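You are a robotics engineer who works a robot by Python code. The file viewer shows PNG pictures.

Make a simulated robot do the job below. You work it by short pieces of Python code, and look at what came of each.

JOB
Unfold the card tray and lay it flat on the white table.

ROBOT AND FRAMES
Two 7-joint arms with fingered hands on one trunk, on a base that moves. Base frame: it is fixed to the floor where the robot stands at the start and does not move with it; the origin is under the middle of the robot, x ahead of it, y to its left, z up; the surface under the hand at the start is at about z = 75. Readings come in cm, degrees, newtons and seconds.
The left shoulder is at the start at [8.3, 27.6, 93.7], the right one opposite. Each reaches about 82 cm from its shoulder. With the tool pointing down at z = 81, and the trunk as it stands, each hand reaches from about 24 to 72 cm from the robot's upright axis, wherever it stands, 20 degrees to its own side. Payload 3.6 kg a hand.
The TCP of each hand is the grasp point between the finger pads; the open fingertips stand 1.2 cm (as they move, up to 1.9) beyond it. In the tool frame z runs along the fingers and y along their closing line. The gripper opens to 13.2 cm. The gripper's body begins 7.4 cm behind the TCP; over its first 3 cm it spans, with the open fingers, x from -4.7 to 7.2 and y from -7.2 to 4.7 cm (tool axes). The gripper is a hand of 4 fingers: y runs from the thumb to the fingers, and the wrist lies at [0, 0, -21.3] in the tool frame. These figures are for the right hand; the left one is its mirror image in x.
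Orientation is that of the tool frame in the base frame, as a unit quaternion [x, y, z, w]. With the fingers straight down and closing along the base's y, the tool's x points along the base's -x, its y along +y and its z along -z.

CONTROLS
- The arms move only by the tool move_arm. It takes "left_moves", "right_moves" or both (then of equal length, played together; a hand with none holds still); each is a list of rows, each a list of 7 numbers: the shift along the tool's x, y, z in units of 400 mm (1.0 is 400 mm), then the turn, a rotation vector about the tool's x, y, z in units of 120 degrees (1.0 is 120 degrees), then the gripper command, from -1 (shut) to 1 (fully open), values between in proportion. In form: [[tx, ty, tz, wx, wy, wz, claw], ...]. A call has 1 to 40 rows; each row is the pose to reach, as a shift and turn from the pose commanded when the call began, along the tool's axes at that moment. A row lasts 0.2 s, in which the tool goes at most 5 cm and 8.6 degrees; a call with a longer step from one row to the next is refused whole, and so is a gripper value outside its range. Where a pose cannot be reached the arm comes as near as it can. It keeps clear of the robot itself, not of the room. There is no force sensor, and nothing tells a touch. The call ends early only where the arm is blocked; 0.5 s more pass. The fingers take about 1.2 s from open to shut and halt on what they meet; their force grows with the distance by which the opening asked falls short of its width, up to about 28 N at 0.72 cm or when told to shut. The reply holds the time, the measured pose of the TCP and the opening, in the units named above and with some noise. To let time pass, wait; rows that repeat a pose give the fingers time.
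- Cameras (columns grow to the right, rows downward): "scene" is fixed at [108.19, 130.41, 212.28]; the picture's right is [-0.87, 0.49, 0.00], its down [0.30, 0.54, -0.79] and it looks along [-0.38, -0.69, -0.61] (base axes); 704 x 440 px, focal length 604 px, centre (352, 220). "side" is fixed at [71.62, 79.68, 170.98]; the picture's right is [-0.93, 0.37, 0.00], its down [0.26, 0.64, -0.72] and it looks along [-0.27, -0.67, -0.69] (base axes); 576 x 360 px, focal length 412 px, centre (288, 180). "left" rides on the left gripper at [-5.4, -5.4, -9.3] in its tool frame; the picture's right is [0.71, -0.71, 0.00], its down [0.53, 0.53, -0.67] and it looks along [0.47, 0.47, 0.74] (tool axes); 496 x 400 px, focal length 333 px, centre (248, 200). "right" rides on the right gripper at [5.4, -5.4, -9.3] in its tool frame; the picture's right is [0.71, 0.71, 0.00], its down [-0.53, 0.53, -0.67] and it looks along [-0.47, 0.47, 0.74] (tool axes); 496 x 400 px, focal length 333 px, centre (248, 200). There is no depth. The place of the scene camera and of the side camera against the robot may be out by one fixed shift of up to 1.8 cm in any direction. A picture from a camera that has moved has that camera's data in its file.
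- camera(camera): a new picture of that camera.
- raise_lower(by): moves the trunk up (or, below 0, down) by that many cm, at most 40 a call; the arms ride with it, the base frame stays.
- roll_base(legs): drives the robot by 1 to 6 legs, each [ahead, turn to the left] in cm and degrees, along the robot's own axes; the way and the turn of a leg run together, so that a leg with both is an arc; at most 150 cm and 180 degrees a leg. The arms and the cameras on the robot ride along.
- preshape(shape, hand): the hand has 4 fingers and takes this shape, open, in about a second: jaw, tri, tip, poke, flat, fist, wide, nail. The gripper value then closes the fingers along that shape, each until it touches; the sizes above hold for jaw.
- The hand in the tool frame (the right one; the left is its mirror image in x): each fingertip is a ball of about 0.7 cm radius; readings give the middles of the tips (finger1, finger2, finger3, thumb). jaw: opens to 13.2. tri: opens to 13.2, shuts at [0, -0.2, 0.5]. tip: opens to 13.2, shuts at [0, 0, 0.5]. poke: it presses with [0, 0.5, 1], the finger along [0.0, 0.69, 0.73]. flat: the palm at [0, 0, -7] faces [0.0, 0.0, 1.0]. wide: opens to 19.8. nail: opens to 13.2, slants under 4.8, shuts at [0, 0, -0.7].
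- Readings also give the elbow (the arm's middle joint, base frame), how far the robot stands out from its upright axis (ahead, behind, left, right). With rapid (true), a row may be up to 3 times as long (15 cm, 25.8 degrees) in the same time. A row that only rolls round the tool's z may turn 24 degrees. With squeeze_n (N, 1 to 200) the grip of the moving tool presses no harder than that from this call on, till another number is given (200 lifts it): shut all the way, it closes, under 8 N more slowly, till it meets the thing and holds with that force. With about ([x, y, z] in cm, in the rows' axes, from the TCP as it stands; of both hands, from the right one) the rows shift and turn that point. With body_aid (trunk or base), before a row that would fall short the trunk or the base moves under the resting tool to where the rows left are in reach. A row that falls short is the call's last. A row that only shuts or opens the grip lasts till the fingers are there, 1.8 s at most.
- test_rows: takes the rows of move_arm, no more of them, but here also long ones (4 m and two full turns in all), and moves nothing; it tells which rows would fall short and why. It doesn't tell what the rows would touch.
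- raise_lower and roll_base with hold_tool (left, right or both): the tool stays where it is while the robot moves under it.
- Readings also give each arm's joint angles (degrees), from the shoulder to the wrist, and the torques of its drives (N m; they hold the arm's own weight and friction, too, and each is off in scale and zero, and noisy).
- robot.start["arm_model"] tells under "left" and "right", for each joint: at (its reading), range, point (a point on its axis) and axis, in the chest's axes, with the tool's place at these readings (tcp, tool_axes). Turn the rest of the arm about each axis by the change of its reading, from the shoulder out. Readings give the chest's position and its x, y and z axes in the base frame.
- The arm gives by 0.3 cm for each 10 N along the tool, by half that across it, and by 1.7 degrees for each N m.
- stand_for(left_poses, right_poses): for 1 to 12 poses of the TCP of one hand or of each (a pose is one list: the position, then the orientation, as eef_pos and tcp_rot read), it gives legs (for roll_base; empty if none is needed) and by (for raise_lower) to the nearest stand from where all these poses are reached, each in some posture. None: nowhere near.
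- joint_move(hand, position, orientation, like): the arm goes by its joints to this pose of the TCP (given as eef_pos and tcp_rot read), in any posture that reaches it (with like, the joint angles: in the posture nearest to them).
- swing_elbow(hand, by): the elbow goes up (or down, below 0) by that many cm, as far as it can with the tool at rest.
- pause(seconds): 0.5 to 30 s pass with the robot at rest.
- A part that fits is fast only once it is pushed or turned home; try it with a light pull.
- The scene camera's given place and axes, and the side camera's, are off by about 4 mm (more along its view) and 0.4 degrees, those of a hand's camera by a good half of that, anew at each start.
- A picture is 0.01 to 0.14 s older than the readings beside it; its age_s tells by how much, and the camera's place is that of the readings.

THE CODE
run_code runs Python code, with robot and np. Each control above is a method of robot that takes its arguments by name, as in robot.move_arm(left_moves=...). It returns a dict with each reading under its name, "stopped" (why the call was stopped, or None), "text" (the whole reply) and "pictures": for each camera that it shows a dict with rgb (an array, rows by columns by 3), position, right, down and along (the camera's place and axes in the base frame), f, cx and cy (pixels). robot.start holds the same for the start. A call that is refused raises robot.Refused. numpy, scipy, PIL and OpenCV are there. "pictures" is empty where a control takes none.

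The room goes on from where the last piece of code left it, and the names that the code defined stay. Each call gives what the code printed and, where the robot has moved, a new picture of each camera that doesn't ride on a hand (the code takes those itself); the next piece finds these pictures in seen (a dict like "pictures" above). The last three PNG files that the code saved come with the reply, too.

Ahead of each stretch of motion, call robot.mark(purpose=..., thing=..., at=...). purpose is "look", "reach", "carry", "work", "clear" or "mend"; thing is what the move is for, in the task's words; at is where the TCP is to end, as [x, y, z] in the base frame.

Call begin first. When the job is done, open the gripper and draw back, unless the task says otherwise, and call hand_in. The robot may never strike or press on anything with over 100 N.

Request:
begin()

```text
The code runs in /workdir/runs/start0.
t: 0.0
left_eef_pos: [38.55, 33.98, 94.97]
left_tcp_rot: [0.0, 1.0, 0.0, 0.001]
left_finger_gap: 13.21
left_shape: jaw
left_fingertips: [[-7.27, 0.02, 0.53], [-0.02, 7.23, 0.46], [7.29, 0.05, 0.53], [-0.01, -7.33, 0.48]]
left_joint angles: [95.3, 87.2, -43.3, 112.5, -61.3, 115.2, -32.8]
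left_joint torques: [9.26, 3.31, 5.22, -1.8, 0.08, -0.05, 0.0]
left_elbow: [22.31, 53.73, 102.68]
right_eef_pos: [48.75, -4.01, 101.74]
right_tcp_rot: [0.0, 1.0, 0.001, -0.001]
right_finger_gap: 13.22
right_shape: jaw
right_fingertips: [[7.18, 0.0, 0.52], [-0.02, 7.22, 0.54], [-7.24, 0.0, 0.52], [-0.03, -7.34, 0.42]]
right_joint angles: [128.7, 31.7, -67.2, 60.6, -67.6, 113.2, 154.3]
right_joint torques: [14.03, 6.22, 4.32, -1.73, 0.0, -0.03, 0.04]
right_elbow: [34.9, -26.47, 110.98]
trunk travel left (down, up): [-20.0, 47.6]
robot x, y, heading: [0.08, 0.3, -0.1]
stands out: [56.8, 25.0, 60.8, 34.5]
chest position: [4.04, 0.01, 92.26]
chest axes: [[0.982, 0.0, -0.189], [0.0, 1.0, -0.0001], [0.189, 0.0, 0.982]]
at 0 s; pictures: scene, side
```

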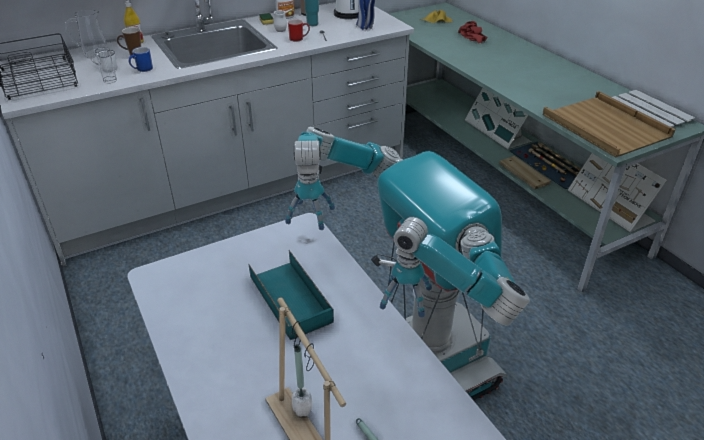

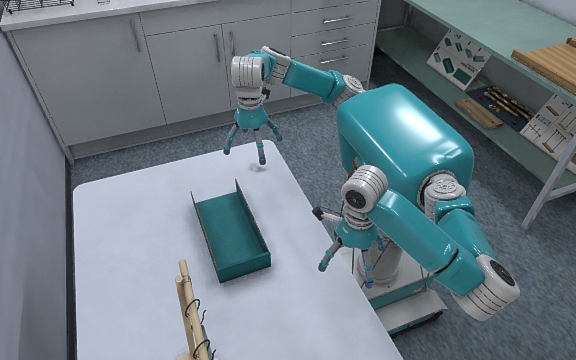

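```python
from PIL import Image
import json
print(robot.start.keys())
print(robot.start['arm_model'])
P={}
for c in ['scene','side','left','right']:
    r=robot.camera(camera=c)
    P[c]=r['pictures'][c]
    print(c,{k:v for k,v in P[c].items() if k!='rgb'})
def crop(p,box,s,name):
    im=Image.fromarray(p['rgb']).crop(box)
    im=im.resize((im.width*s,im.height*s),Image.BICUBIC); im.save(name)
crop(P['side'],(170,160,300,300),7,'side_c.png')
Image.fromarray(np.hstack([P['left']['rgb'],P['right']['rgb']])).resize((1984,800),Image.BICUBIC).save('hands.png')
crop(P['scene'],(230,230,360,350),7,'scene_c.png')
```

```text
dict_keys(['stopped', 'text', 't', 'left_eef_pos', 'left_tcp_rot', 'left_finger_gap', 'left_shape', 'left_fingertips', 'left_joint angles', 'left_joint torques', 'left_elbow', 'right_eef_pos', 'right_tcp_rot', 'right_finger_gap', 'right_shape', 'right_fingertips', 'right_joint angles', 'right_joint torques', 'right_elbow', 'trunk travel left (down, up)', 'robot x, y, heading', 'stands out', 'chest position', 'chest axes', 'pictures', 'arm_model'])
{'left': {'at': [95.32, 87.18, -43.3, 112.46, -61.32, 115.23, -32.76], 'range': [[-66.0, 170.0], [-23.0, 147.0], [-147.0, 147.0], [2.0, 144.0], [-164.0, 164.0], [-115.0, 115.0], [-172.0, 172.0]], 'point': [[1.88, 21.45, 0.14], [3.88, 27.61, 2.24], [7.06, 35.92, 5.12], [16.17, 53.99, 13.84], [21.41, 48.87, 20.14], [29.24, 33.97, 30.15], [30.28, 33.97, 24.75]], 'axis': [[0.0003, -0.9553, -0.2956], [-0.0937, -0.2943, 0.9511], [-0.3404, -0.8883, -0.3084], [0.7452, -0.0548, -0.6646], [-0.3999, 0.7608, -0.5111], [0.8258, 0.541, 0.1592], [-0.1892, -0.0001, 0.9819]], 'slides': [False, False, False, False, False, False, False], 'tcp': [33.27, 33.97, 9.25], 'tool_axes': [[-0.9819, 0.0001, -0.1892], [0.0001, 1.0, 0.0001], [0.1892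, 0.0001, -0.9819]]}, 'right': {'at': [128.67, 31.68, -67.19, 60.62, -67.63, 113.21, 154.33], 'range': [[-66.0, 170.0], [-23.0, 147.0], [-147.0, 147.0], [2.0, 144.0], [-164.0, 164.0], [-115.0, 115.0], [-172.0, 172.0]], 'point': [[1.88, -21.46, 0.13], [3.44, -27.3, 3.25], [10.51, -27.87, 9.36], [26.83, -26.31, 24.09], [31.75, -20.24, 29.78], [37.94, -4.02, 38.84], [38.98, -4.02, 33.43]], 'axis': [[-0.0003, -0.9554, 0.2955], [0.6256, -0.2307, -0.7453], [0.7553, -0.0603, 0.6527], [-0.6525, -0.1639, 0.7399], [0.3163, 0.8284, 0.4624], [-0.8851, 0.433, -0.1703], [0.189, 0.0002, -0.982]], 'slides': [False, False, False, False, False, False, False], 'tcp': [41.97, -4.01, 17.93], 'tool_axes': [[-0.982, -0.0001, -0.189], [-0.0001, 1.0, 0.0001], [0.189, 0.0002, -0.982]]}}
scene {'position': array([108.19, 130.41, 212.28]), 'right': array([-0.874,  0.486,  0.   ]), 'down': array([ 0.2982,  0.5363, -0.7896]), 'along': array([-0.3837, -0.6901, -0.6136]), 'f': 604.4, 'cx': 352.0, 'cy': 220.0, 'age_s': 0.088}
side {'position': array([ 71.62,  79.68, 170.98]), 'right': array([-0.9281,  0.3724,  0.    ]), 'down': array([ 0.257 ,  0.6404, -0.7237]), 'along': array([-0.2695, -0.6717, -0.6901]), 'f': 412.2, 'cx': 288.0, 'cy': 180.0, 'age_s': 0.086}
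left {'position': array([ 43.9 ,  28.62, 104.15]), 'right': array([-7.075e-01, -7.067e-01, -4.000e-04]), 'down': array([-0.5249,  0.5251,  0.6699]), 'along': array([-0.4731,  0.4742, -0.7424]), 'f': 333.2, 'cx': 248.0, 'cy': 200.0, 'age_s': 0.084}
right {'position': array([ 43.38,  -9.4 , 111.26]), 'right': array([-0.7069,  0.7073,  0.0016]), 'down': array([0.5278, 0.5261, 0.6668]), 'along': array([ 0.4708,  0.4722, -0.7453]), 'f': 333.2, 'cx': 248.0, 'cy': 200.0, 'age_s': 0.093}
at 0 s; pictures: side_c.png, hands.png, scene_c.png
```

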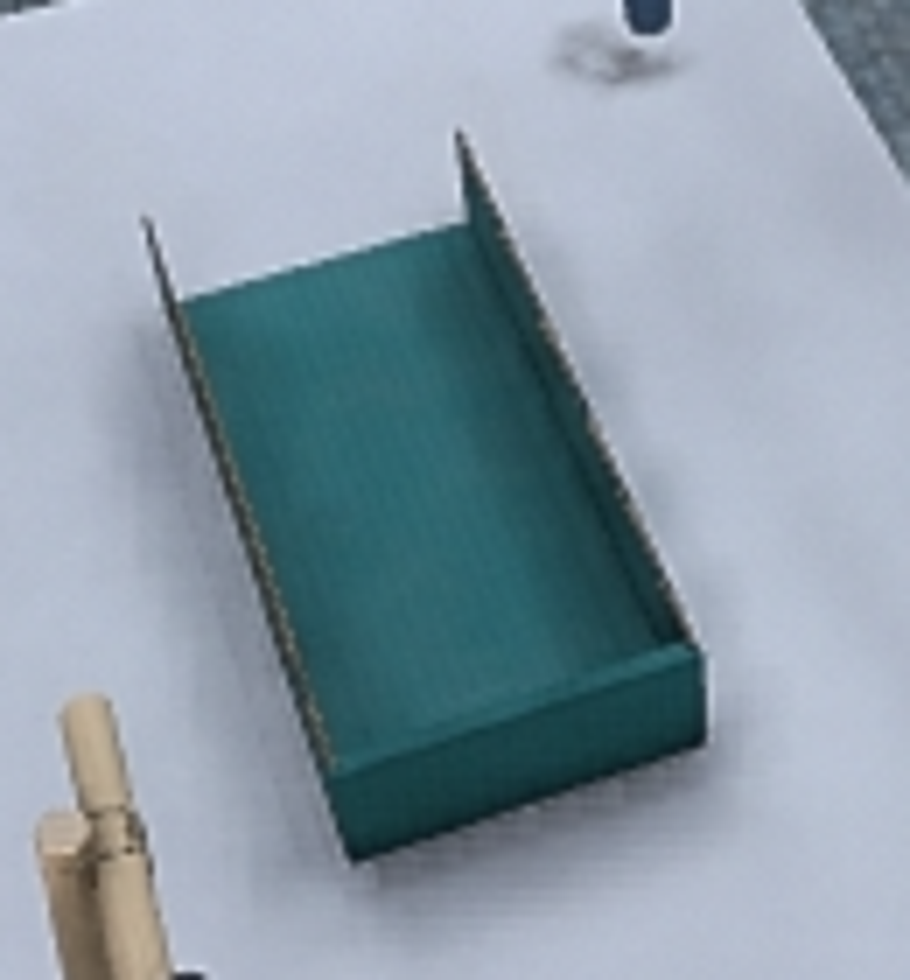

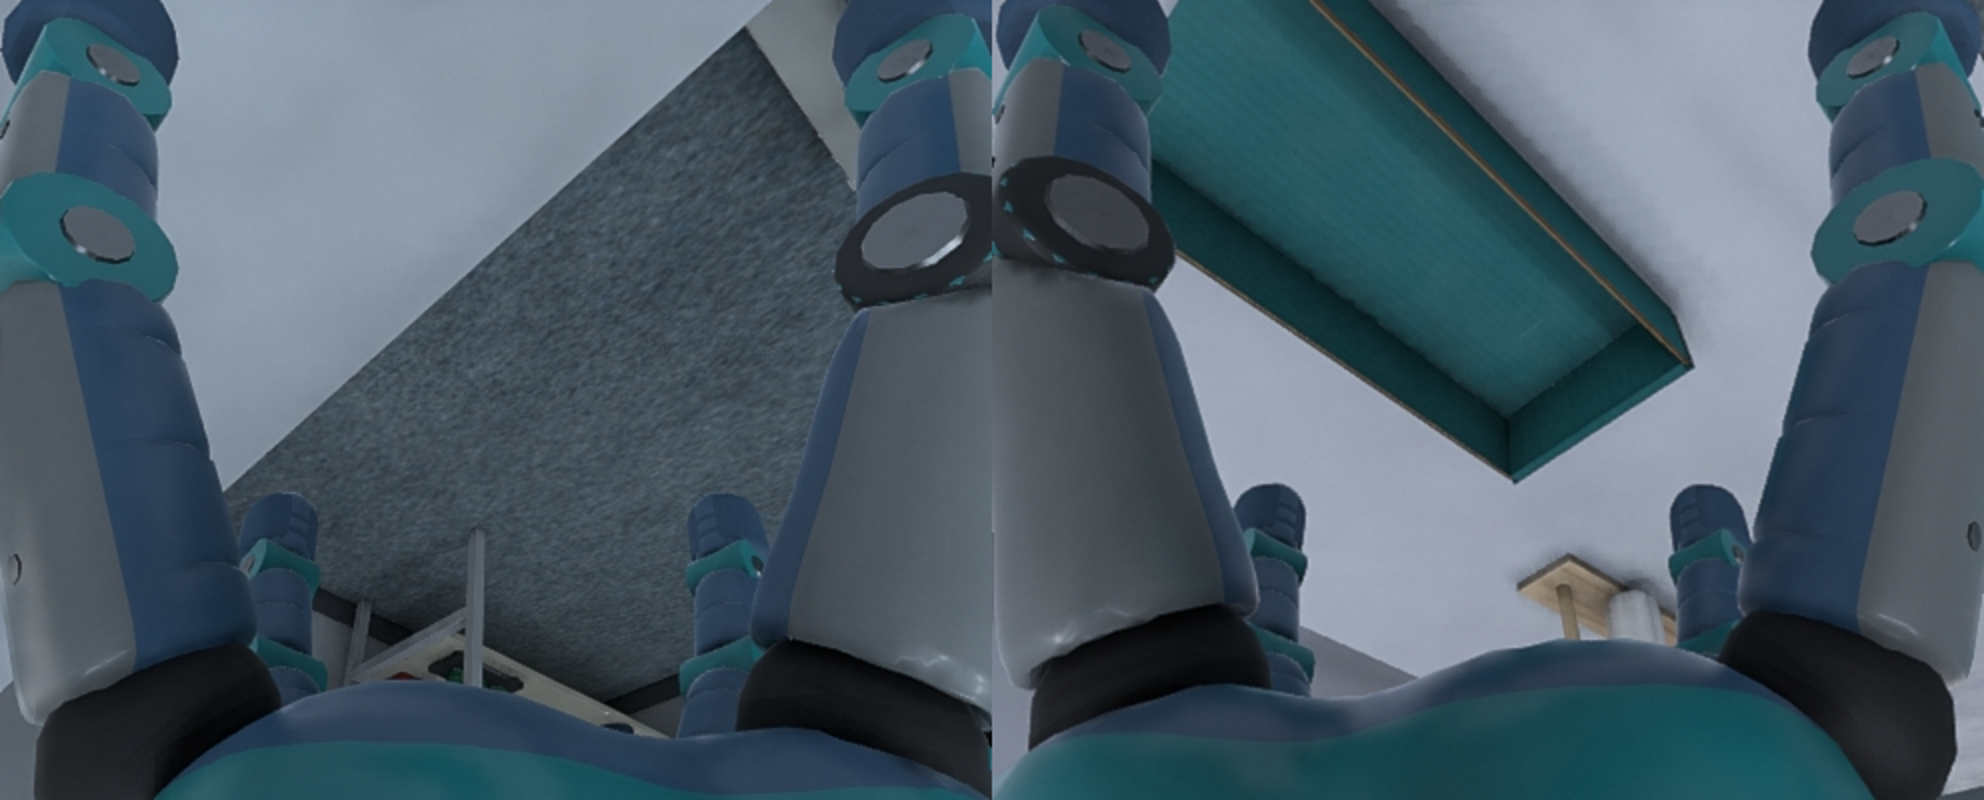

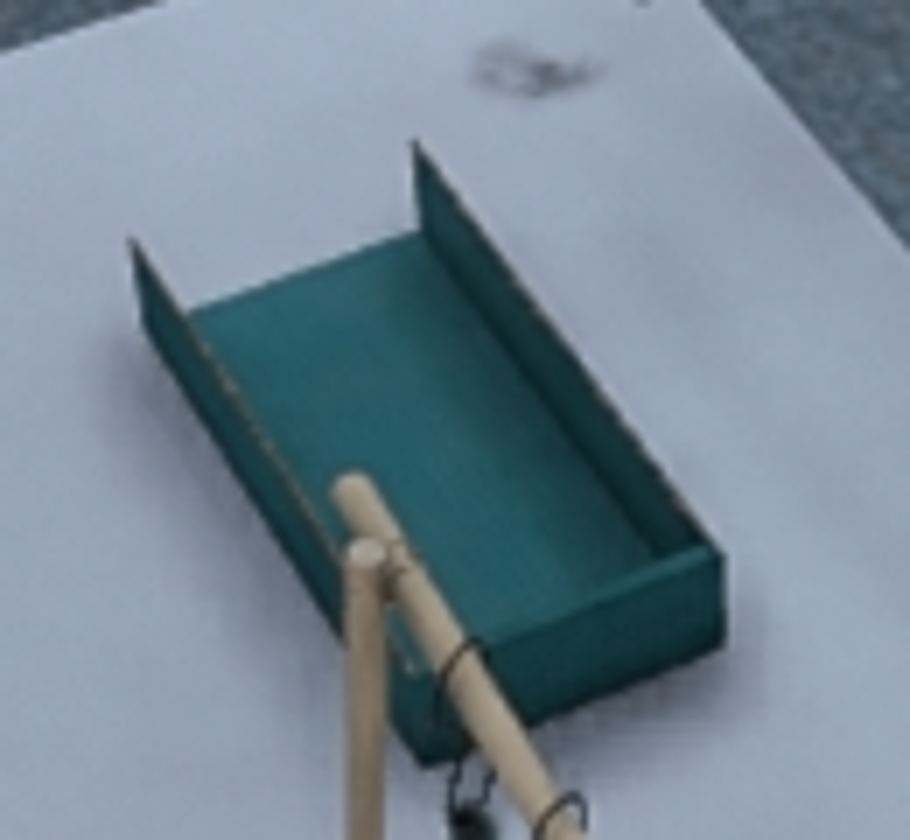

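```python
def avg(c,n=8):
    ps=[robot.camera(camera=c)['pictures'][c] for i in range(n)]
    p=dict(ps[-1]); p['rgb']=np.clip(np.mean([q['rgb'].astype(float) for q in ps],0),0,255).astype(np.uint8)
    p['position']=np.mean([q['position'] for q in ps],0)
    return p
for c in ['scene','side','right']: P[c]=avg(c)
def crop(p,box,s,name,g=1.0):
    a=(255*(p['rgb']/255.)**g).astype(np.uint8)
    im=Image.fromarray(a).crop(box)
    im=im.resize((int(im.width*s),int(im.height*s)),Image.LANCZOS); im.save(name)
crop(P['side'],(420,20,500,100),11,'a.png',0.8)
crop(P['scene'],(455,80,535,160),11,'b.png',0.8)
crop(P['right'],(200,110,380,260),6,'c.png',0.55)
```

```text
at 0 s; pictures: a.png, b.png, c.png
```

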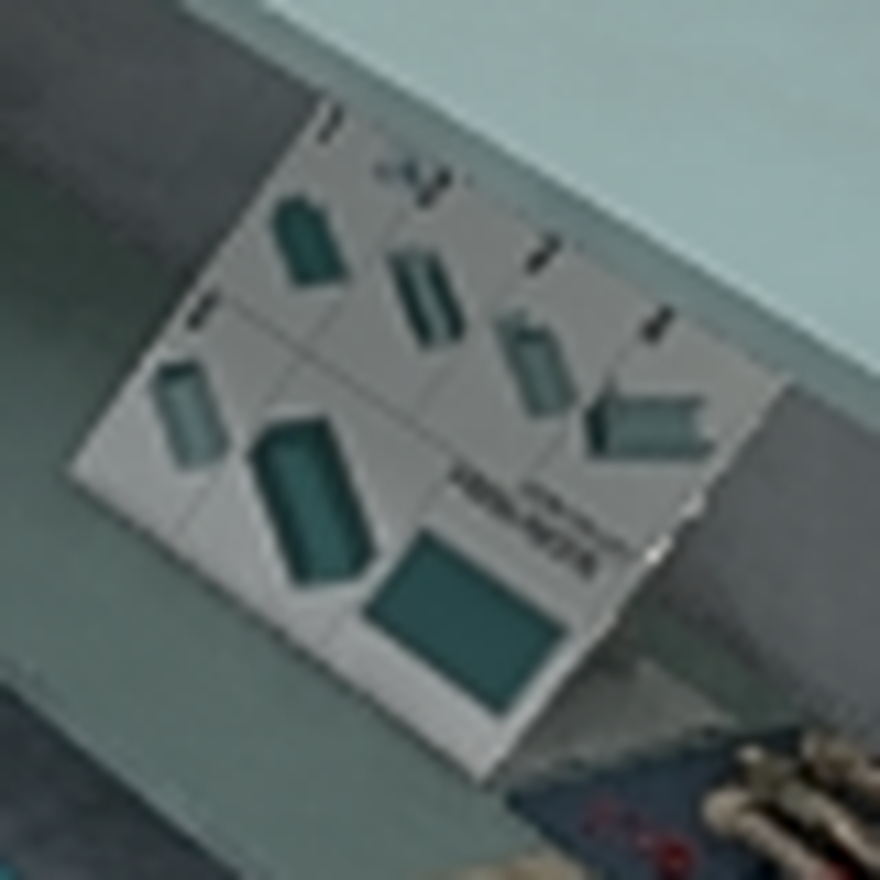

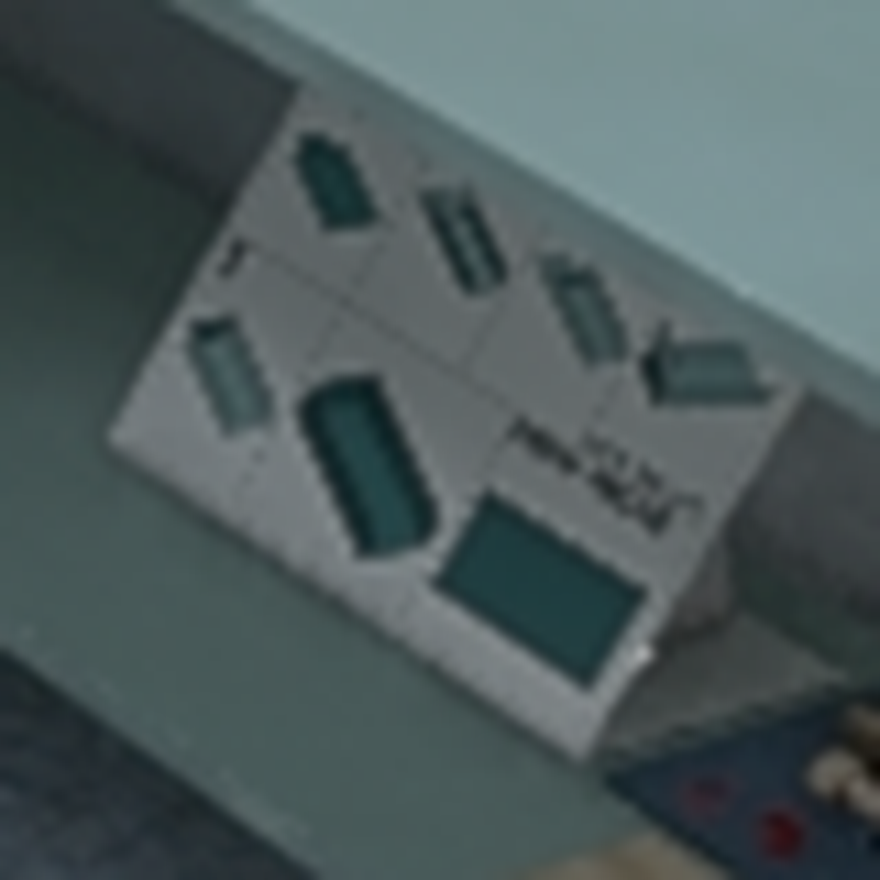

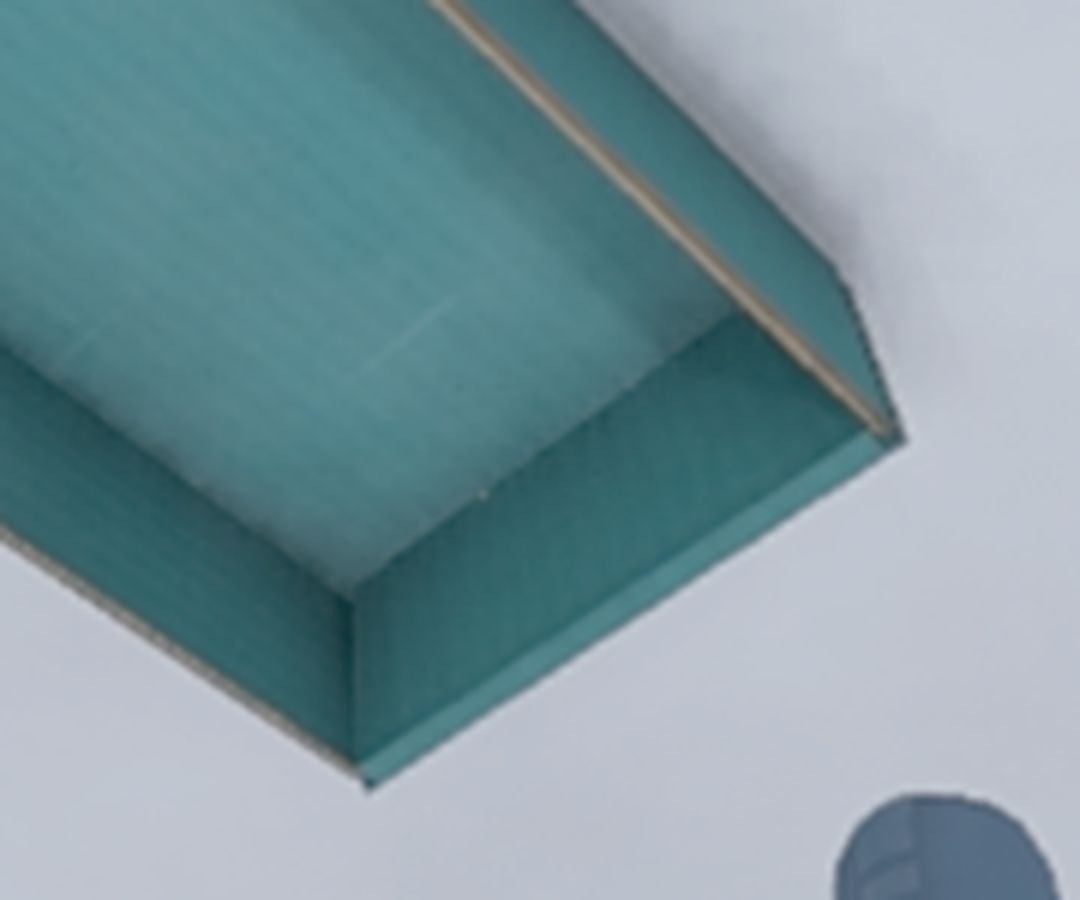

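```python
def ray(p,u,v):
    d=p['along']+p['right']*(u-p['cx'])/p['f']+p['down']*(v-p['cy'])/p['f']
    return np.array(p['position'],float),d/np.linalg.norm(d)
def onz(p,u,v,z):
    o,d=ray(p,u,v); return o+d*(z-o[2])/d[2]
def tri(*obs):
    A=np.zeros((3,3));b=np.zeros(3);R=[]
    for p,u,v in obs:
        o,d=ray(p,u,v);M=np.eye(3)-np.outer(d,d);A+=M;b+=M@o;R.append((o,M))
    x=np.linalg.solve(A,b); return x.round(2),[round(np.linalg.norm(M@(x-o)),2) for o,M in R]
def proj(p,X):
    d=np.array(X,float)-p['position']; z=d@p['along']
    return np.array([p['cx']+p['f']*(d@p['right'])/z,p['cy']+p['f']*(d@p['down'])/z]).T
S=lambda u,v:(P['side'],170+u/7,160+v/7)
C=lambda u,v:(P['scene'],230+u/7,230+v/7)
Rr=lambda u,v:(P['right'],200+u/6,110+v/6)
print('far top open',tri(S(145,215),C(131,238)))
print('near top open',tri(S(458,130),C(414,141)))
print('near bot open',tri(S(468,222),C(421,232)))
print('near top end',tri(S(705,655),C(724,556),Rr(906,438)),tri(S(705,655),Rr(906,438)))
print('near bot end',tri(S(706,742),C(725,645),Rr(845,280)),tri(S(706,742),Rr(845,280)))
print('far bot end',tri(S(354,862),C(425,768)))
print('far top end',tri(S(333,780),Rr(368,792)))
for n,o in [('near bot open',S(468,222)),('far bot open',S(178,305)),('near bot end',S(706,742)),('far bot end',S(354,862)),('R near bot end',Rr(845,280)),('R far in',Rr(352,597)),('tab',Rr(483,494))]:
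    print(n,onz(*o,75).round(2))
# table corners
for uv in [(270,141),(73,186),(76,358),(396,358)]: print('table',onz(P['side'],*uv,75).round(1))
for uv in [(312,213),(128,270),(188,438),(508,438),(266,398),(288,388),(358,421),(305,240)]: print('table/stand',onz(P['scene'],*uv,75).round(1))
crop(P['right'],(240,140,360,240),10,'c.png',0.5)
crop(P['right'],(60,0,380,260),4,'d.png',0.6)
crop(P['scene'],(240,280,420,440),6,'e.png',0.8)
```

```text
far top open (array([ 65.9 , -16.1 ,  78.96]), [np.float64(0.46), np.float64(0.46)])
near top open (array([ 51.18, -16.59,  78.52]), [np.float64(0.52), np.float64(0.52)])
near bot open (array([ 51.19, -16.71,  72.42]), [np.float64(0.47), np.float64(0.47)])
near top end (array([51.74, 16.9 , 80.55]), [np.float64(0.59), np.float64(0.52), np.float64(0.54)]) (array([51.74, 16.57, 80.95]), [np.float64(0.44), np.float64(0.44)])
near bot end (array([51.83, 16.92, 75.  ]), [np.float64(0.52), np.float64(0.48), np.float64(0.51)]) (array([51.85, 16.64, 75.39]), [np.float64(0.4), np.float64(0.4)])
far bot end (array([65.48, 15.34, 72.66]), [np.float64(0.24), np.float64(0.24)])
far top end (array([66.26, 16.65, 80.98]), [np.float64(0.41), np.float64(0.41)])
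near bot open [ 51.76 -14.82  75.  ]
far bot open [ 65.54 -14.62  75.  ]
near bot end [51.39 16.51 75.  ]
far bot end [65.74 16.62 75.  ]
R near bot end [52.33 16.8  75.  ]
R far in [66.51 16.06 75.  ]
tab [61.96 15.83 75.  ]
table [ 32.5 -35.9  75. ]
table [101.5 -37.7  75. ]
table [102.1  23.5  75. ]
table [33.2 51.2 75. ]
table/stand [ 33.4 -35.   75. ]
table/stand [101.1 -36.6  75. ]
table/stand [102.2  34.4  75. ]
table/stand [31.5 73.7 75. ]
table/stand [80.4 32.9 75. ]
table/stand [73.9 32.8 75. ]
table/stand [62.3 51.  75. ]
table/stand [ 42.6 -22.   75. ]
at 0 s; pictures: c.png, d.png, e.png
```

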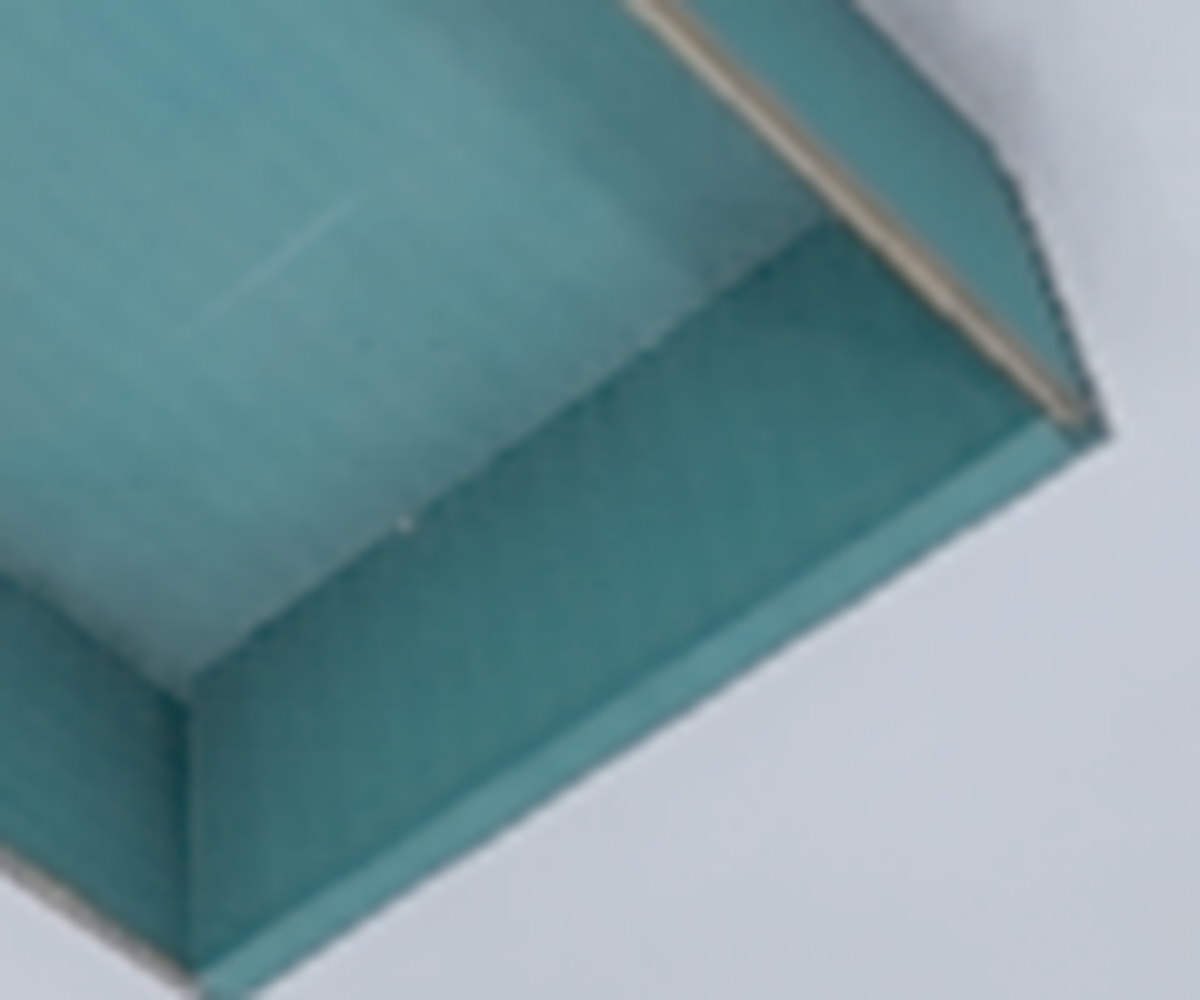

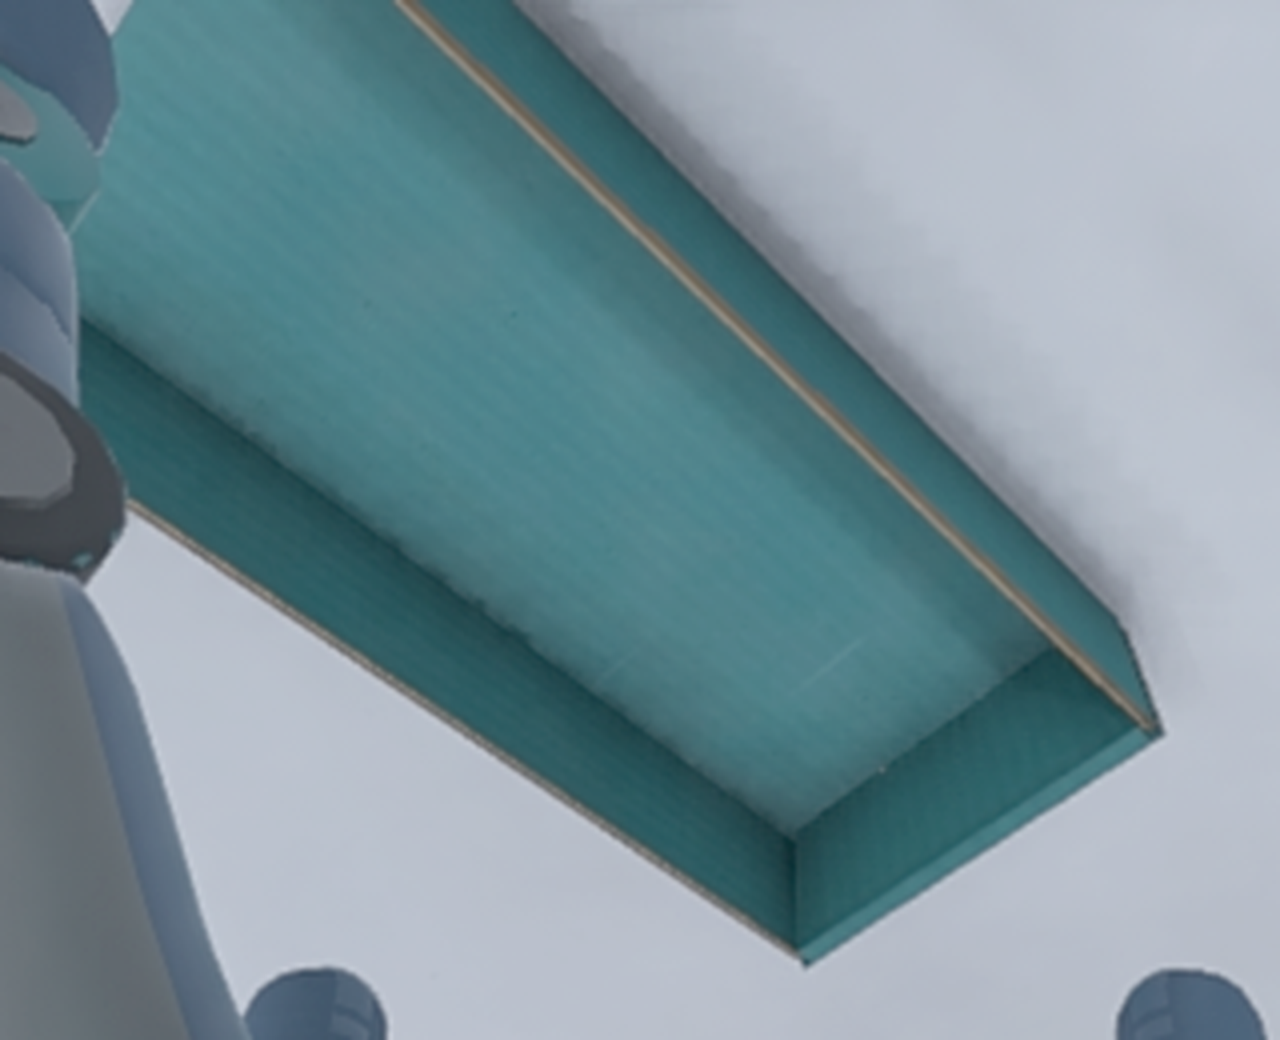

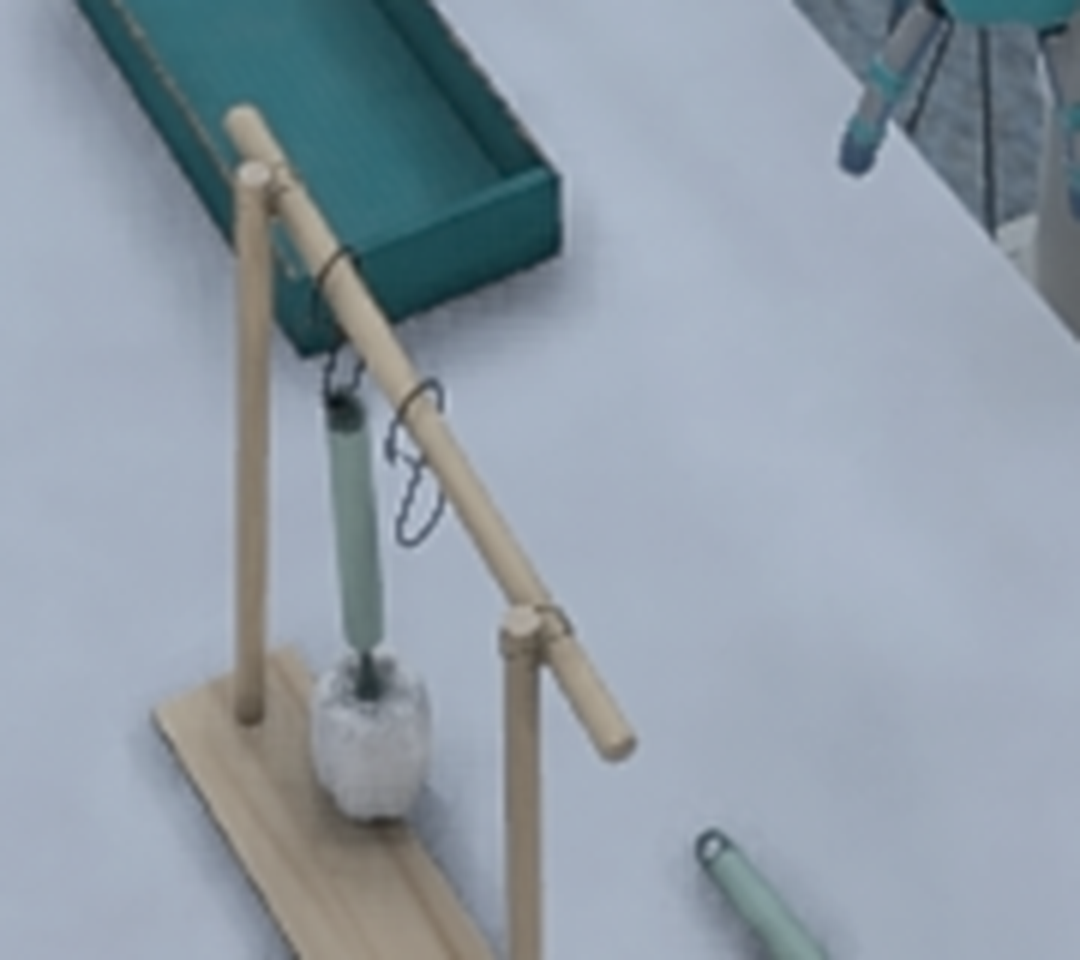

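```python
from scipy.spatial.transform import Rotation as Rot, Slerp
R0=Rot.from_quat([0,1,0,0])
def ori(yaw=0,rx=0,ry=0):
    # tool down, yawed about base z, then leaned about base x / base y
    return Rot.from_euler('y',ry,degrees=True)*Rot.from_euler('x',rx,degrees=True)*Rot.from_euler('z',yaw,degrees=True)*R0
def pose(p,R): return list(map(float,p))+list(map(float,R.as_quat()))
for L,Rg in [([(59,16,78),(59,28,76.5),(49,20,76.5)],[(59,-6,76.5),(48,0,76.5)]),([(69,20,76.5),(71,22,76.5)],[(70,0,76.5),(72,0,76.5)])]:
    r=robot.stand_for(left_poses=[pose(p,ori()) for p in L],right_poses=[pose(p,ori(45)) for p in Rg])
    print(r)
st=robot.start
cmd={h:[np.array(st[h+'_eef_pos'],float),R0,1.0] for h in ['left','right']}
def g_of(gap): return float(np.clip(2*gap/13.2-1,-1,1))
def rows_from(h,path):
    p0,Rc,_=cmd[h]; out=[]
    for p,R,g in path:
        out.append(list(Rc.inv().apply(np.array(p)-p0)/40)+list((Rc.inv()*R).as_rotvec(degrees=True)/120)+[float(g)])
    return [[float(x) for x in r] for r in out]
for tgt in [((59,4,79),ori(45)),((70,0,76.5),ori(45)),((72,0,76.5),ori(0)),((74,0,76.5),ori(0,0,-15))]:
    print(robot.test_rows(right_moves=rows_from('right',[(tgt[0],tgt[1],0.5)]))['text'])
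for tgt in [((59,16,79),ori(0)),((69,20,76.5),ori(0)),((71,22,76.5),ori(0,0,-15)),((59,12,78),ori(0,35,0)),((59,12,78),ori(0,-35,0))]:
    print(robot.test_rows(left_moves=rows_from('left',[(tgt[0],tgt[1],0.5)]))['text'])
```

```text
{'stopped': None, 'text': 'legs: [[0.0, 71.6], [23.72, 0.0], [0.0, -86.6]]\nby: -10.0', 'legs': [[0.0, 71.6], [23.72, 0.0], [0.0, -86.6]], 'by': -10.0, 'pictures': {}}
{'stopped': None, 'text': 'legs: None\nby: None', 'legs': None, 'by': None, 'pictures': {}}
right hand would fall short: row 1 (row 1: the arm would meet the robot's body; short by 1.8 cm and 3.0 degrees; the last pose is in reach with the trunk moved by -15.0 cm; with body_aid the robot looks for a place from which the rows are in reach)
right fingertips at the last pose, as now bent (base frame): [[53.8, -1.1, 78.7], [53.8, 9.1, 78.7], [64.0, 9.1, 78.7], [64.1, -1.2, 78.7]]
right hand would fall short: row 1 (row 1: the arm would meet the robot's body; short by 14.7 cm and 20.0 degrees; no clear posture reaches the last pose from here; it does with the base 20.0 cm ahead and 0.0 to the left; with body_aid the robot looks for a place from which the rows are in reach)
right fingertips at the last pose, as now bent (base frame): [[64.8, -5.1, 76.2], [64.8, 5.1, 76.2], [75.0, 5.1, 76.2], [75.1, -5.2, 76.2]]
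right hand would fall short: row 1 (row 1: the arm would meet the robot's body; short by 17.6 cm and 0.0 degrees; no clear posture reaches the last pose from here; it does with the base 20.0 cm ahead and 0.0 to the left; with body_aid the robot looks for a place from which the rows are in reach)
right fingertips at the last pose, as now bent (base frame): [[64.7, 0.0, 76.2], [71.9, 7.2, 76.2], [79.1, 0.0, 76.2], [71.9, -7.3, 76.2]]
right hand would fall short: row 1 (row 1: the arm would meet the robot's body; short by 13.9 cm and 6.0 degrees; no clear posture reaches the last pose from here; it does with the base 20.0 cm ahead and 0.0 to the left; with body_aid the robot looks for a place from which the rows are in reach)
right fingertips at the last pose, as now bent (base frame): [[67.1, 0.0, 74.3], [74.0, 7.2, 76.2], [81.0, 0.0, 78.0], [74.0, -7.3, 76.2]]
every row is in reach
left fingertips at the last pose, as now bent (base frame): [[66.2, 16.0, 78.6], [58.9, 23.3, 78.6], [51.6, 16.0, 78.6], [58.9, 8.7, 78.6]]
left hand would fall short: row 1 (row 1: the arm is stretched; short by 1.1 cm and 0.0 degrees; the last pose is in reach with the trunk moved by -5.0 cm; with body_aid the robot looks for a place from which the rows are in reach)
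left fingertips at the last pose, as now bent (base frame): [[76.2, 20.0, 76.1], [68.9, 27.3, 76.1], [61.6, 20.0, 76.1], [68.9, 12.7, 76.1]]
every row is in reach
left fingertips at the last pose, as now bent (base frame): [[78.1, 22.0, 78.0], [71.0, 29.3, 76.1], [64.0, 22.0, 74.2], [71.0, 14.7, 76.1]]
every row is in reach
left fingertips at the last pose, as now bent (base frame): [[66.2, 12.3, 77.6], [58.9, 18.3, 81.8], [51.6, 12.3, 77.6], [58.9, 6.3, 73.5]]
every row is in reach
left fingertips at the last pose, as now bent (base frame): [[66.2, 11.7, 77.6], [58.9, 17.7, 73.5], [51.6, 11.7, 77.6], [58.9, 5.7, 81.8]]
at 0 s; pictures: scene, side
```

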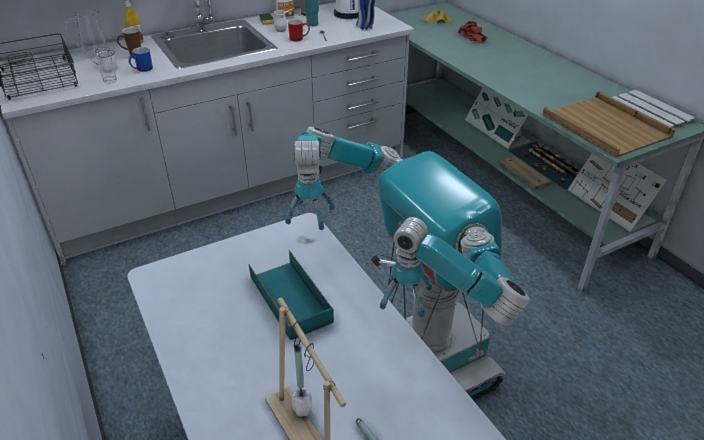

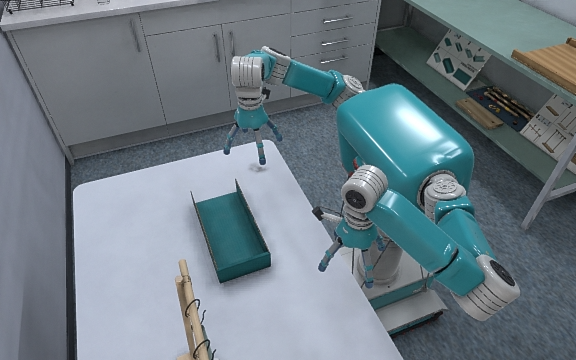

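```python
def ok(h,p,R):
    t=robot.test_rows(**{h+'_moves':rows_from(h,[(p,R,0.0)])})['text']
    return t.startswith('every')
for name,R in [('down45',ori(45)),('lean',ori(45,15,-15))]:
    print(name)
    for y in [-12,-6,0,6,12]:
        print(y,[ (x if ok('right',(x,y,77),R) else '--') for x in [36,42,46,50,54,58,62,66]])
print('left')
for y in [-6,0,6,12,18]:
    print(y,[ (x if ok('left',(x,y,77),ori()) else '--') for x in [36,42,46,50,54,58,62,66]])
crop(P['side'],(300,70,520,350),4,'a.png',0.8)
crop(P['scene'],(350,140,540,410),4,'b.png',0.8)
```

```text
down45
-12 [36, 42, 46, 50, 54, 58, 62, 66]
-6 [36, 42, 46, 50, 54, 58, 62, '--']
0 [36, 42, 46, 50, 54, 58, '--', '--']
6 [36, 42, 46, 50, 54, '--', '--', '--']
12 [36, 42, 46, '--', '--', '--', '--', '--']
lean
-12 [36, 42, 46, 50, 54, 58, 62, 66]
-6 [36, 42, 46, 50, 54, 58, 62, 66]
0 [36, 42, 46, 50, 54, 58, 62, 66]
6 [36, 42, 46, 50, 54, 58, 62, 66]
12 [36, 42, 46, 50, 54, 58, '--', '--']
left
-6 [36, '--', '--', '--', '--', '--', '--', '--']
0 [36, 42, '--', '--', '--', 58, '--', '--']
6 [36, 42, 46, '--', 54, 58, 62, '--']
12 [36, 42, 46, 50, 54, 58, 62, 66]
18 [36, 42, 46, 50, 54, 58, 62, 66]
at 0 s; pictures: scene, side, a.png, b.png
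```

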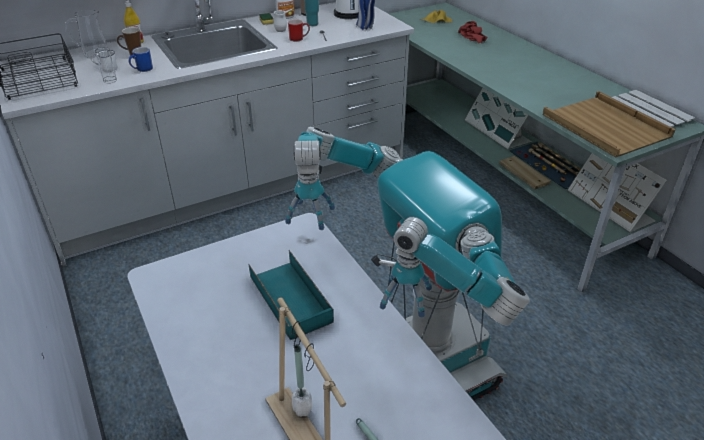

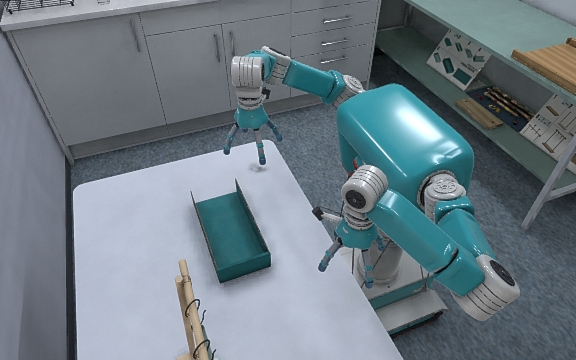

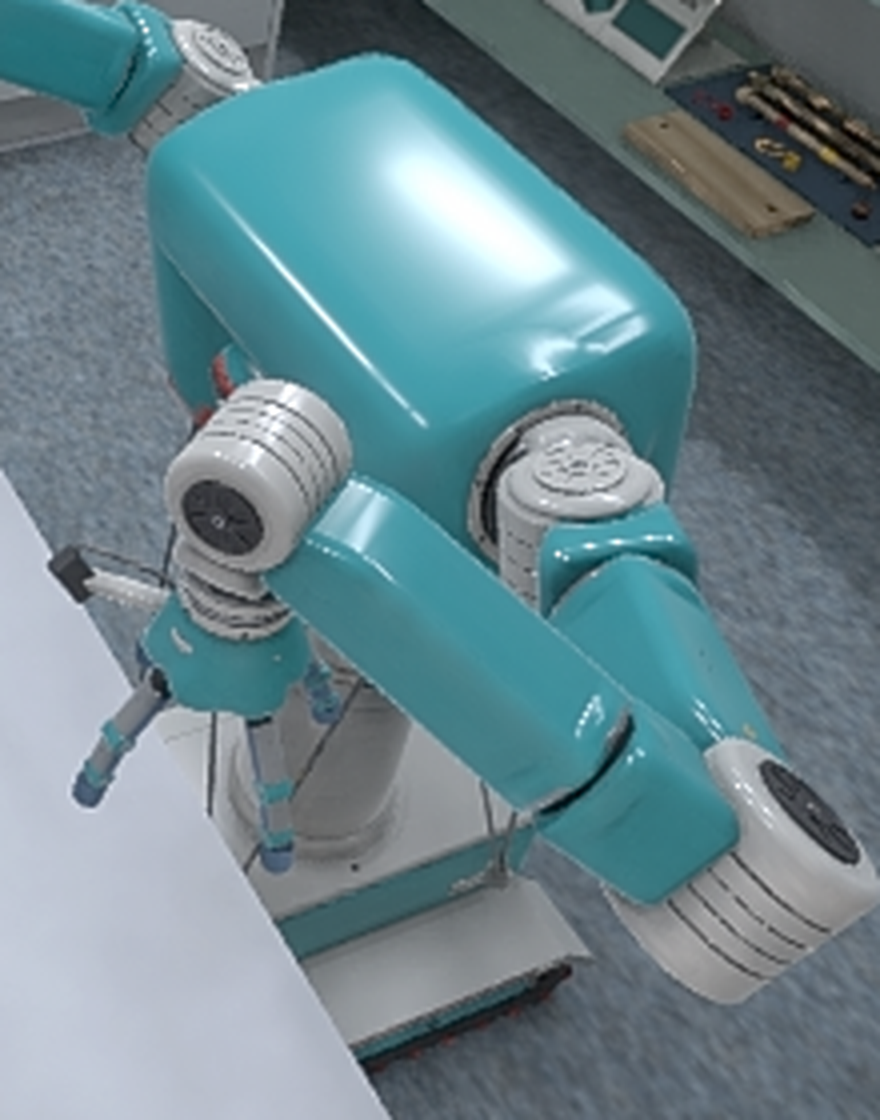

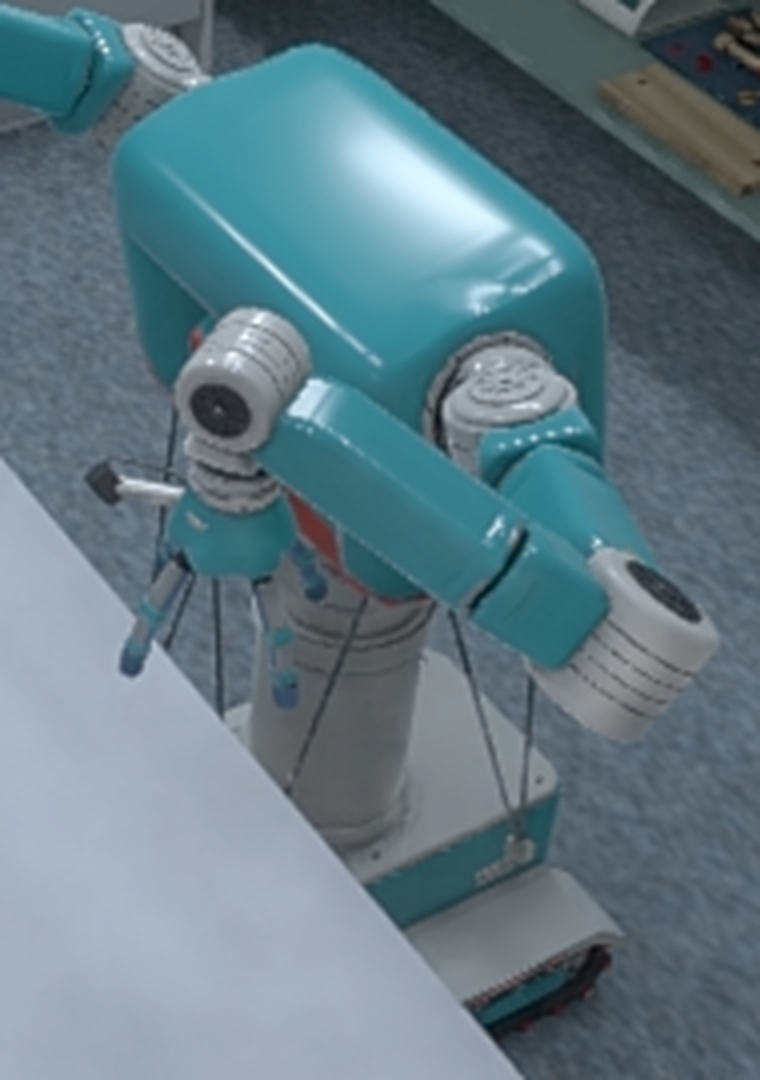

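```python
c=tri((P['side'],406.2,176.2),(P['scene'],445,231.2)); print('chest corner',c)
assert c[0][0]<24
robot.mark(purpose='reach',thing='card tray',at=[57.7,-4,101.7])
r=robot.roll_base(legs=[[9,0]])
print(r['text'])
def sync(r,hs=('left','right')):
    for h in hs:
        cmd[h][0]=np.array(r[h+'_eef_pos'],float); cmd[h][1]=Rot.from_quat(r[h+'_tcp_rot'])
sync(r)
P['right1']=avg('right');P['left1']=avg('left')
crop(P['right1'],(60,0,440,300),3.5,'c.png',0.6)
crop(P['left1'],(0,0,496,400),2,'d.png',0.8)
print(robot.camera(camera='right')['text'])
```

```text
chest corner (array([ 5.38,  9.21, 86.56]), [np.float64(0.17), np.float64(0.17)])
t: 4.3
left_eef_pos: [46.19, 33.99, 94.89]
left_tcp_rot: [0.0, 1.0, 0.0, 0.0]
left_finger_gap: 13.21
left_shape: jaw
left_fingertips: [[-7.27, 0.02, 0.53], [-0.02, 7.23, 0.46], [7.29, 0.05, 0.53], [-0.01, -7.33, 0.48]]
left_joint angles: [95.3, 87.2, -43.3, 112.4, -61.2, 115.3, -32.7]
left_joint torques: [9.31, 3.21, 5.2, -1.76, 0.07, -0.05, 0.02]
left_elbow: [30.29, 54.14, 102.72]
right_eef_pos: [56.41, -4.02, 101.77]
right_tcp_rot: [0.0, 1.0, 0.001, -0.001]
right_finger_gap: 13.22
right_shape: jaw
right_fingertips: [[7.18, 0.0, 0.52], [-0.02, 7.22, 0.54], [-7.24, 0.0, 0.52], [-0.03, -7.34, 0.42]]
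right_joint angles: [128.7, 31.7, -67.2, 60.5, -67.6, 113.3, 154.3]
right_joint torques: [14.56, 5.89, 4.07, -1.49, -0.02, -0.04, -0.01]
right_elbow: [42.66, -26.07, 110.96]
trunk travel left (down, up): [-20.0, 47.6]
robot x, y, heading: [7.84, 0.13, 0.1]
stands out: [56.8, 25.0, 60.8, 34.5]
chest position: [11.78, 0.03, 92.19]
chest axes: [[0.982, 0.0, -0.189], [0.0, 1.0, 0.0], [0.189, 0.0, 0.982]]
stopped in leg 1: the robot was blocked (the scanner: something stands in the base's way); the commanded pose is now the measured one
taken
at 4 s; pictures: scene, side, c.png, d.png
```

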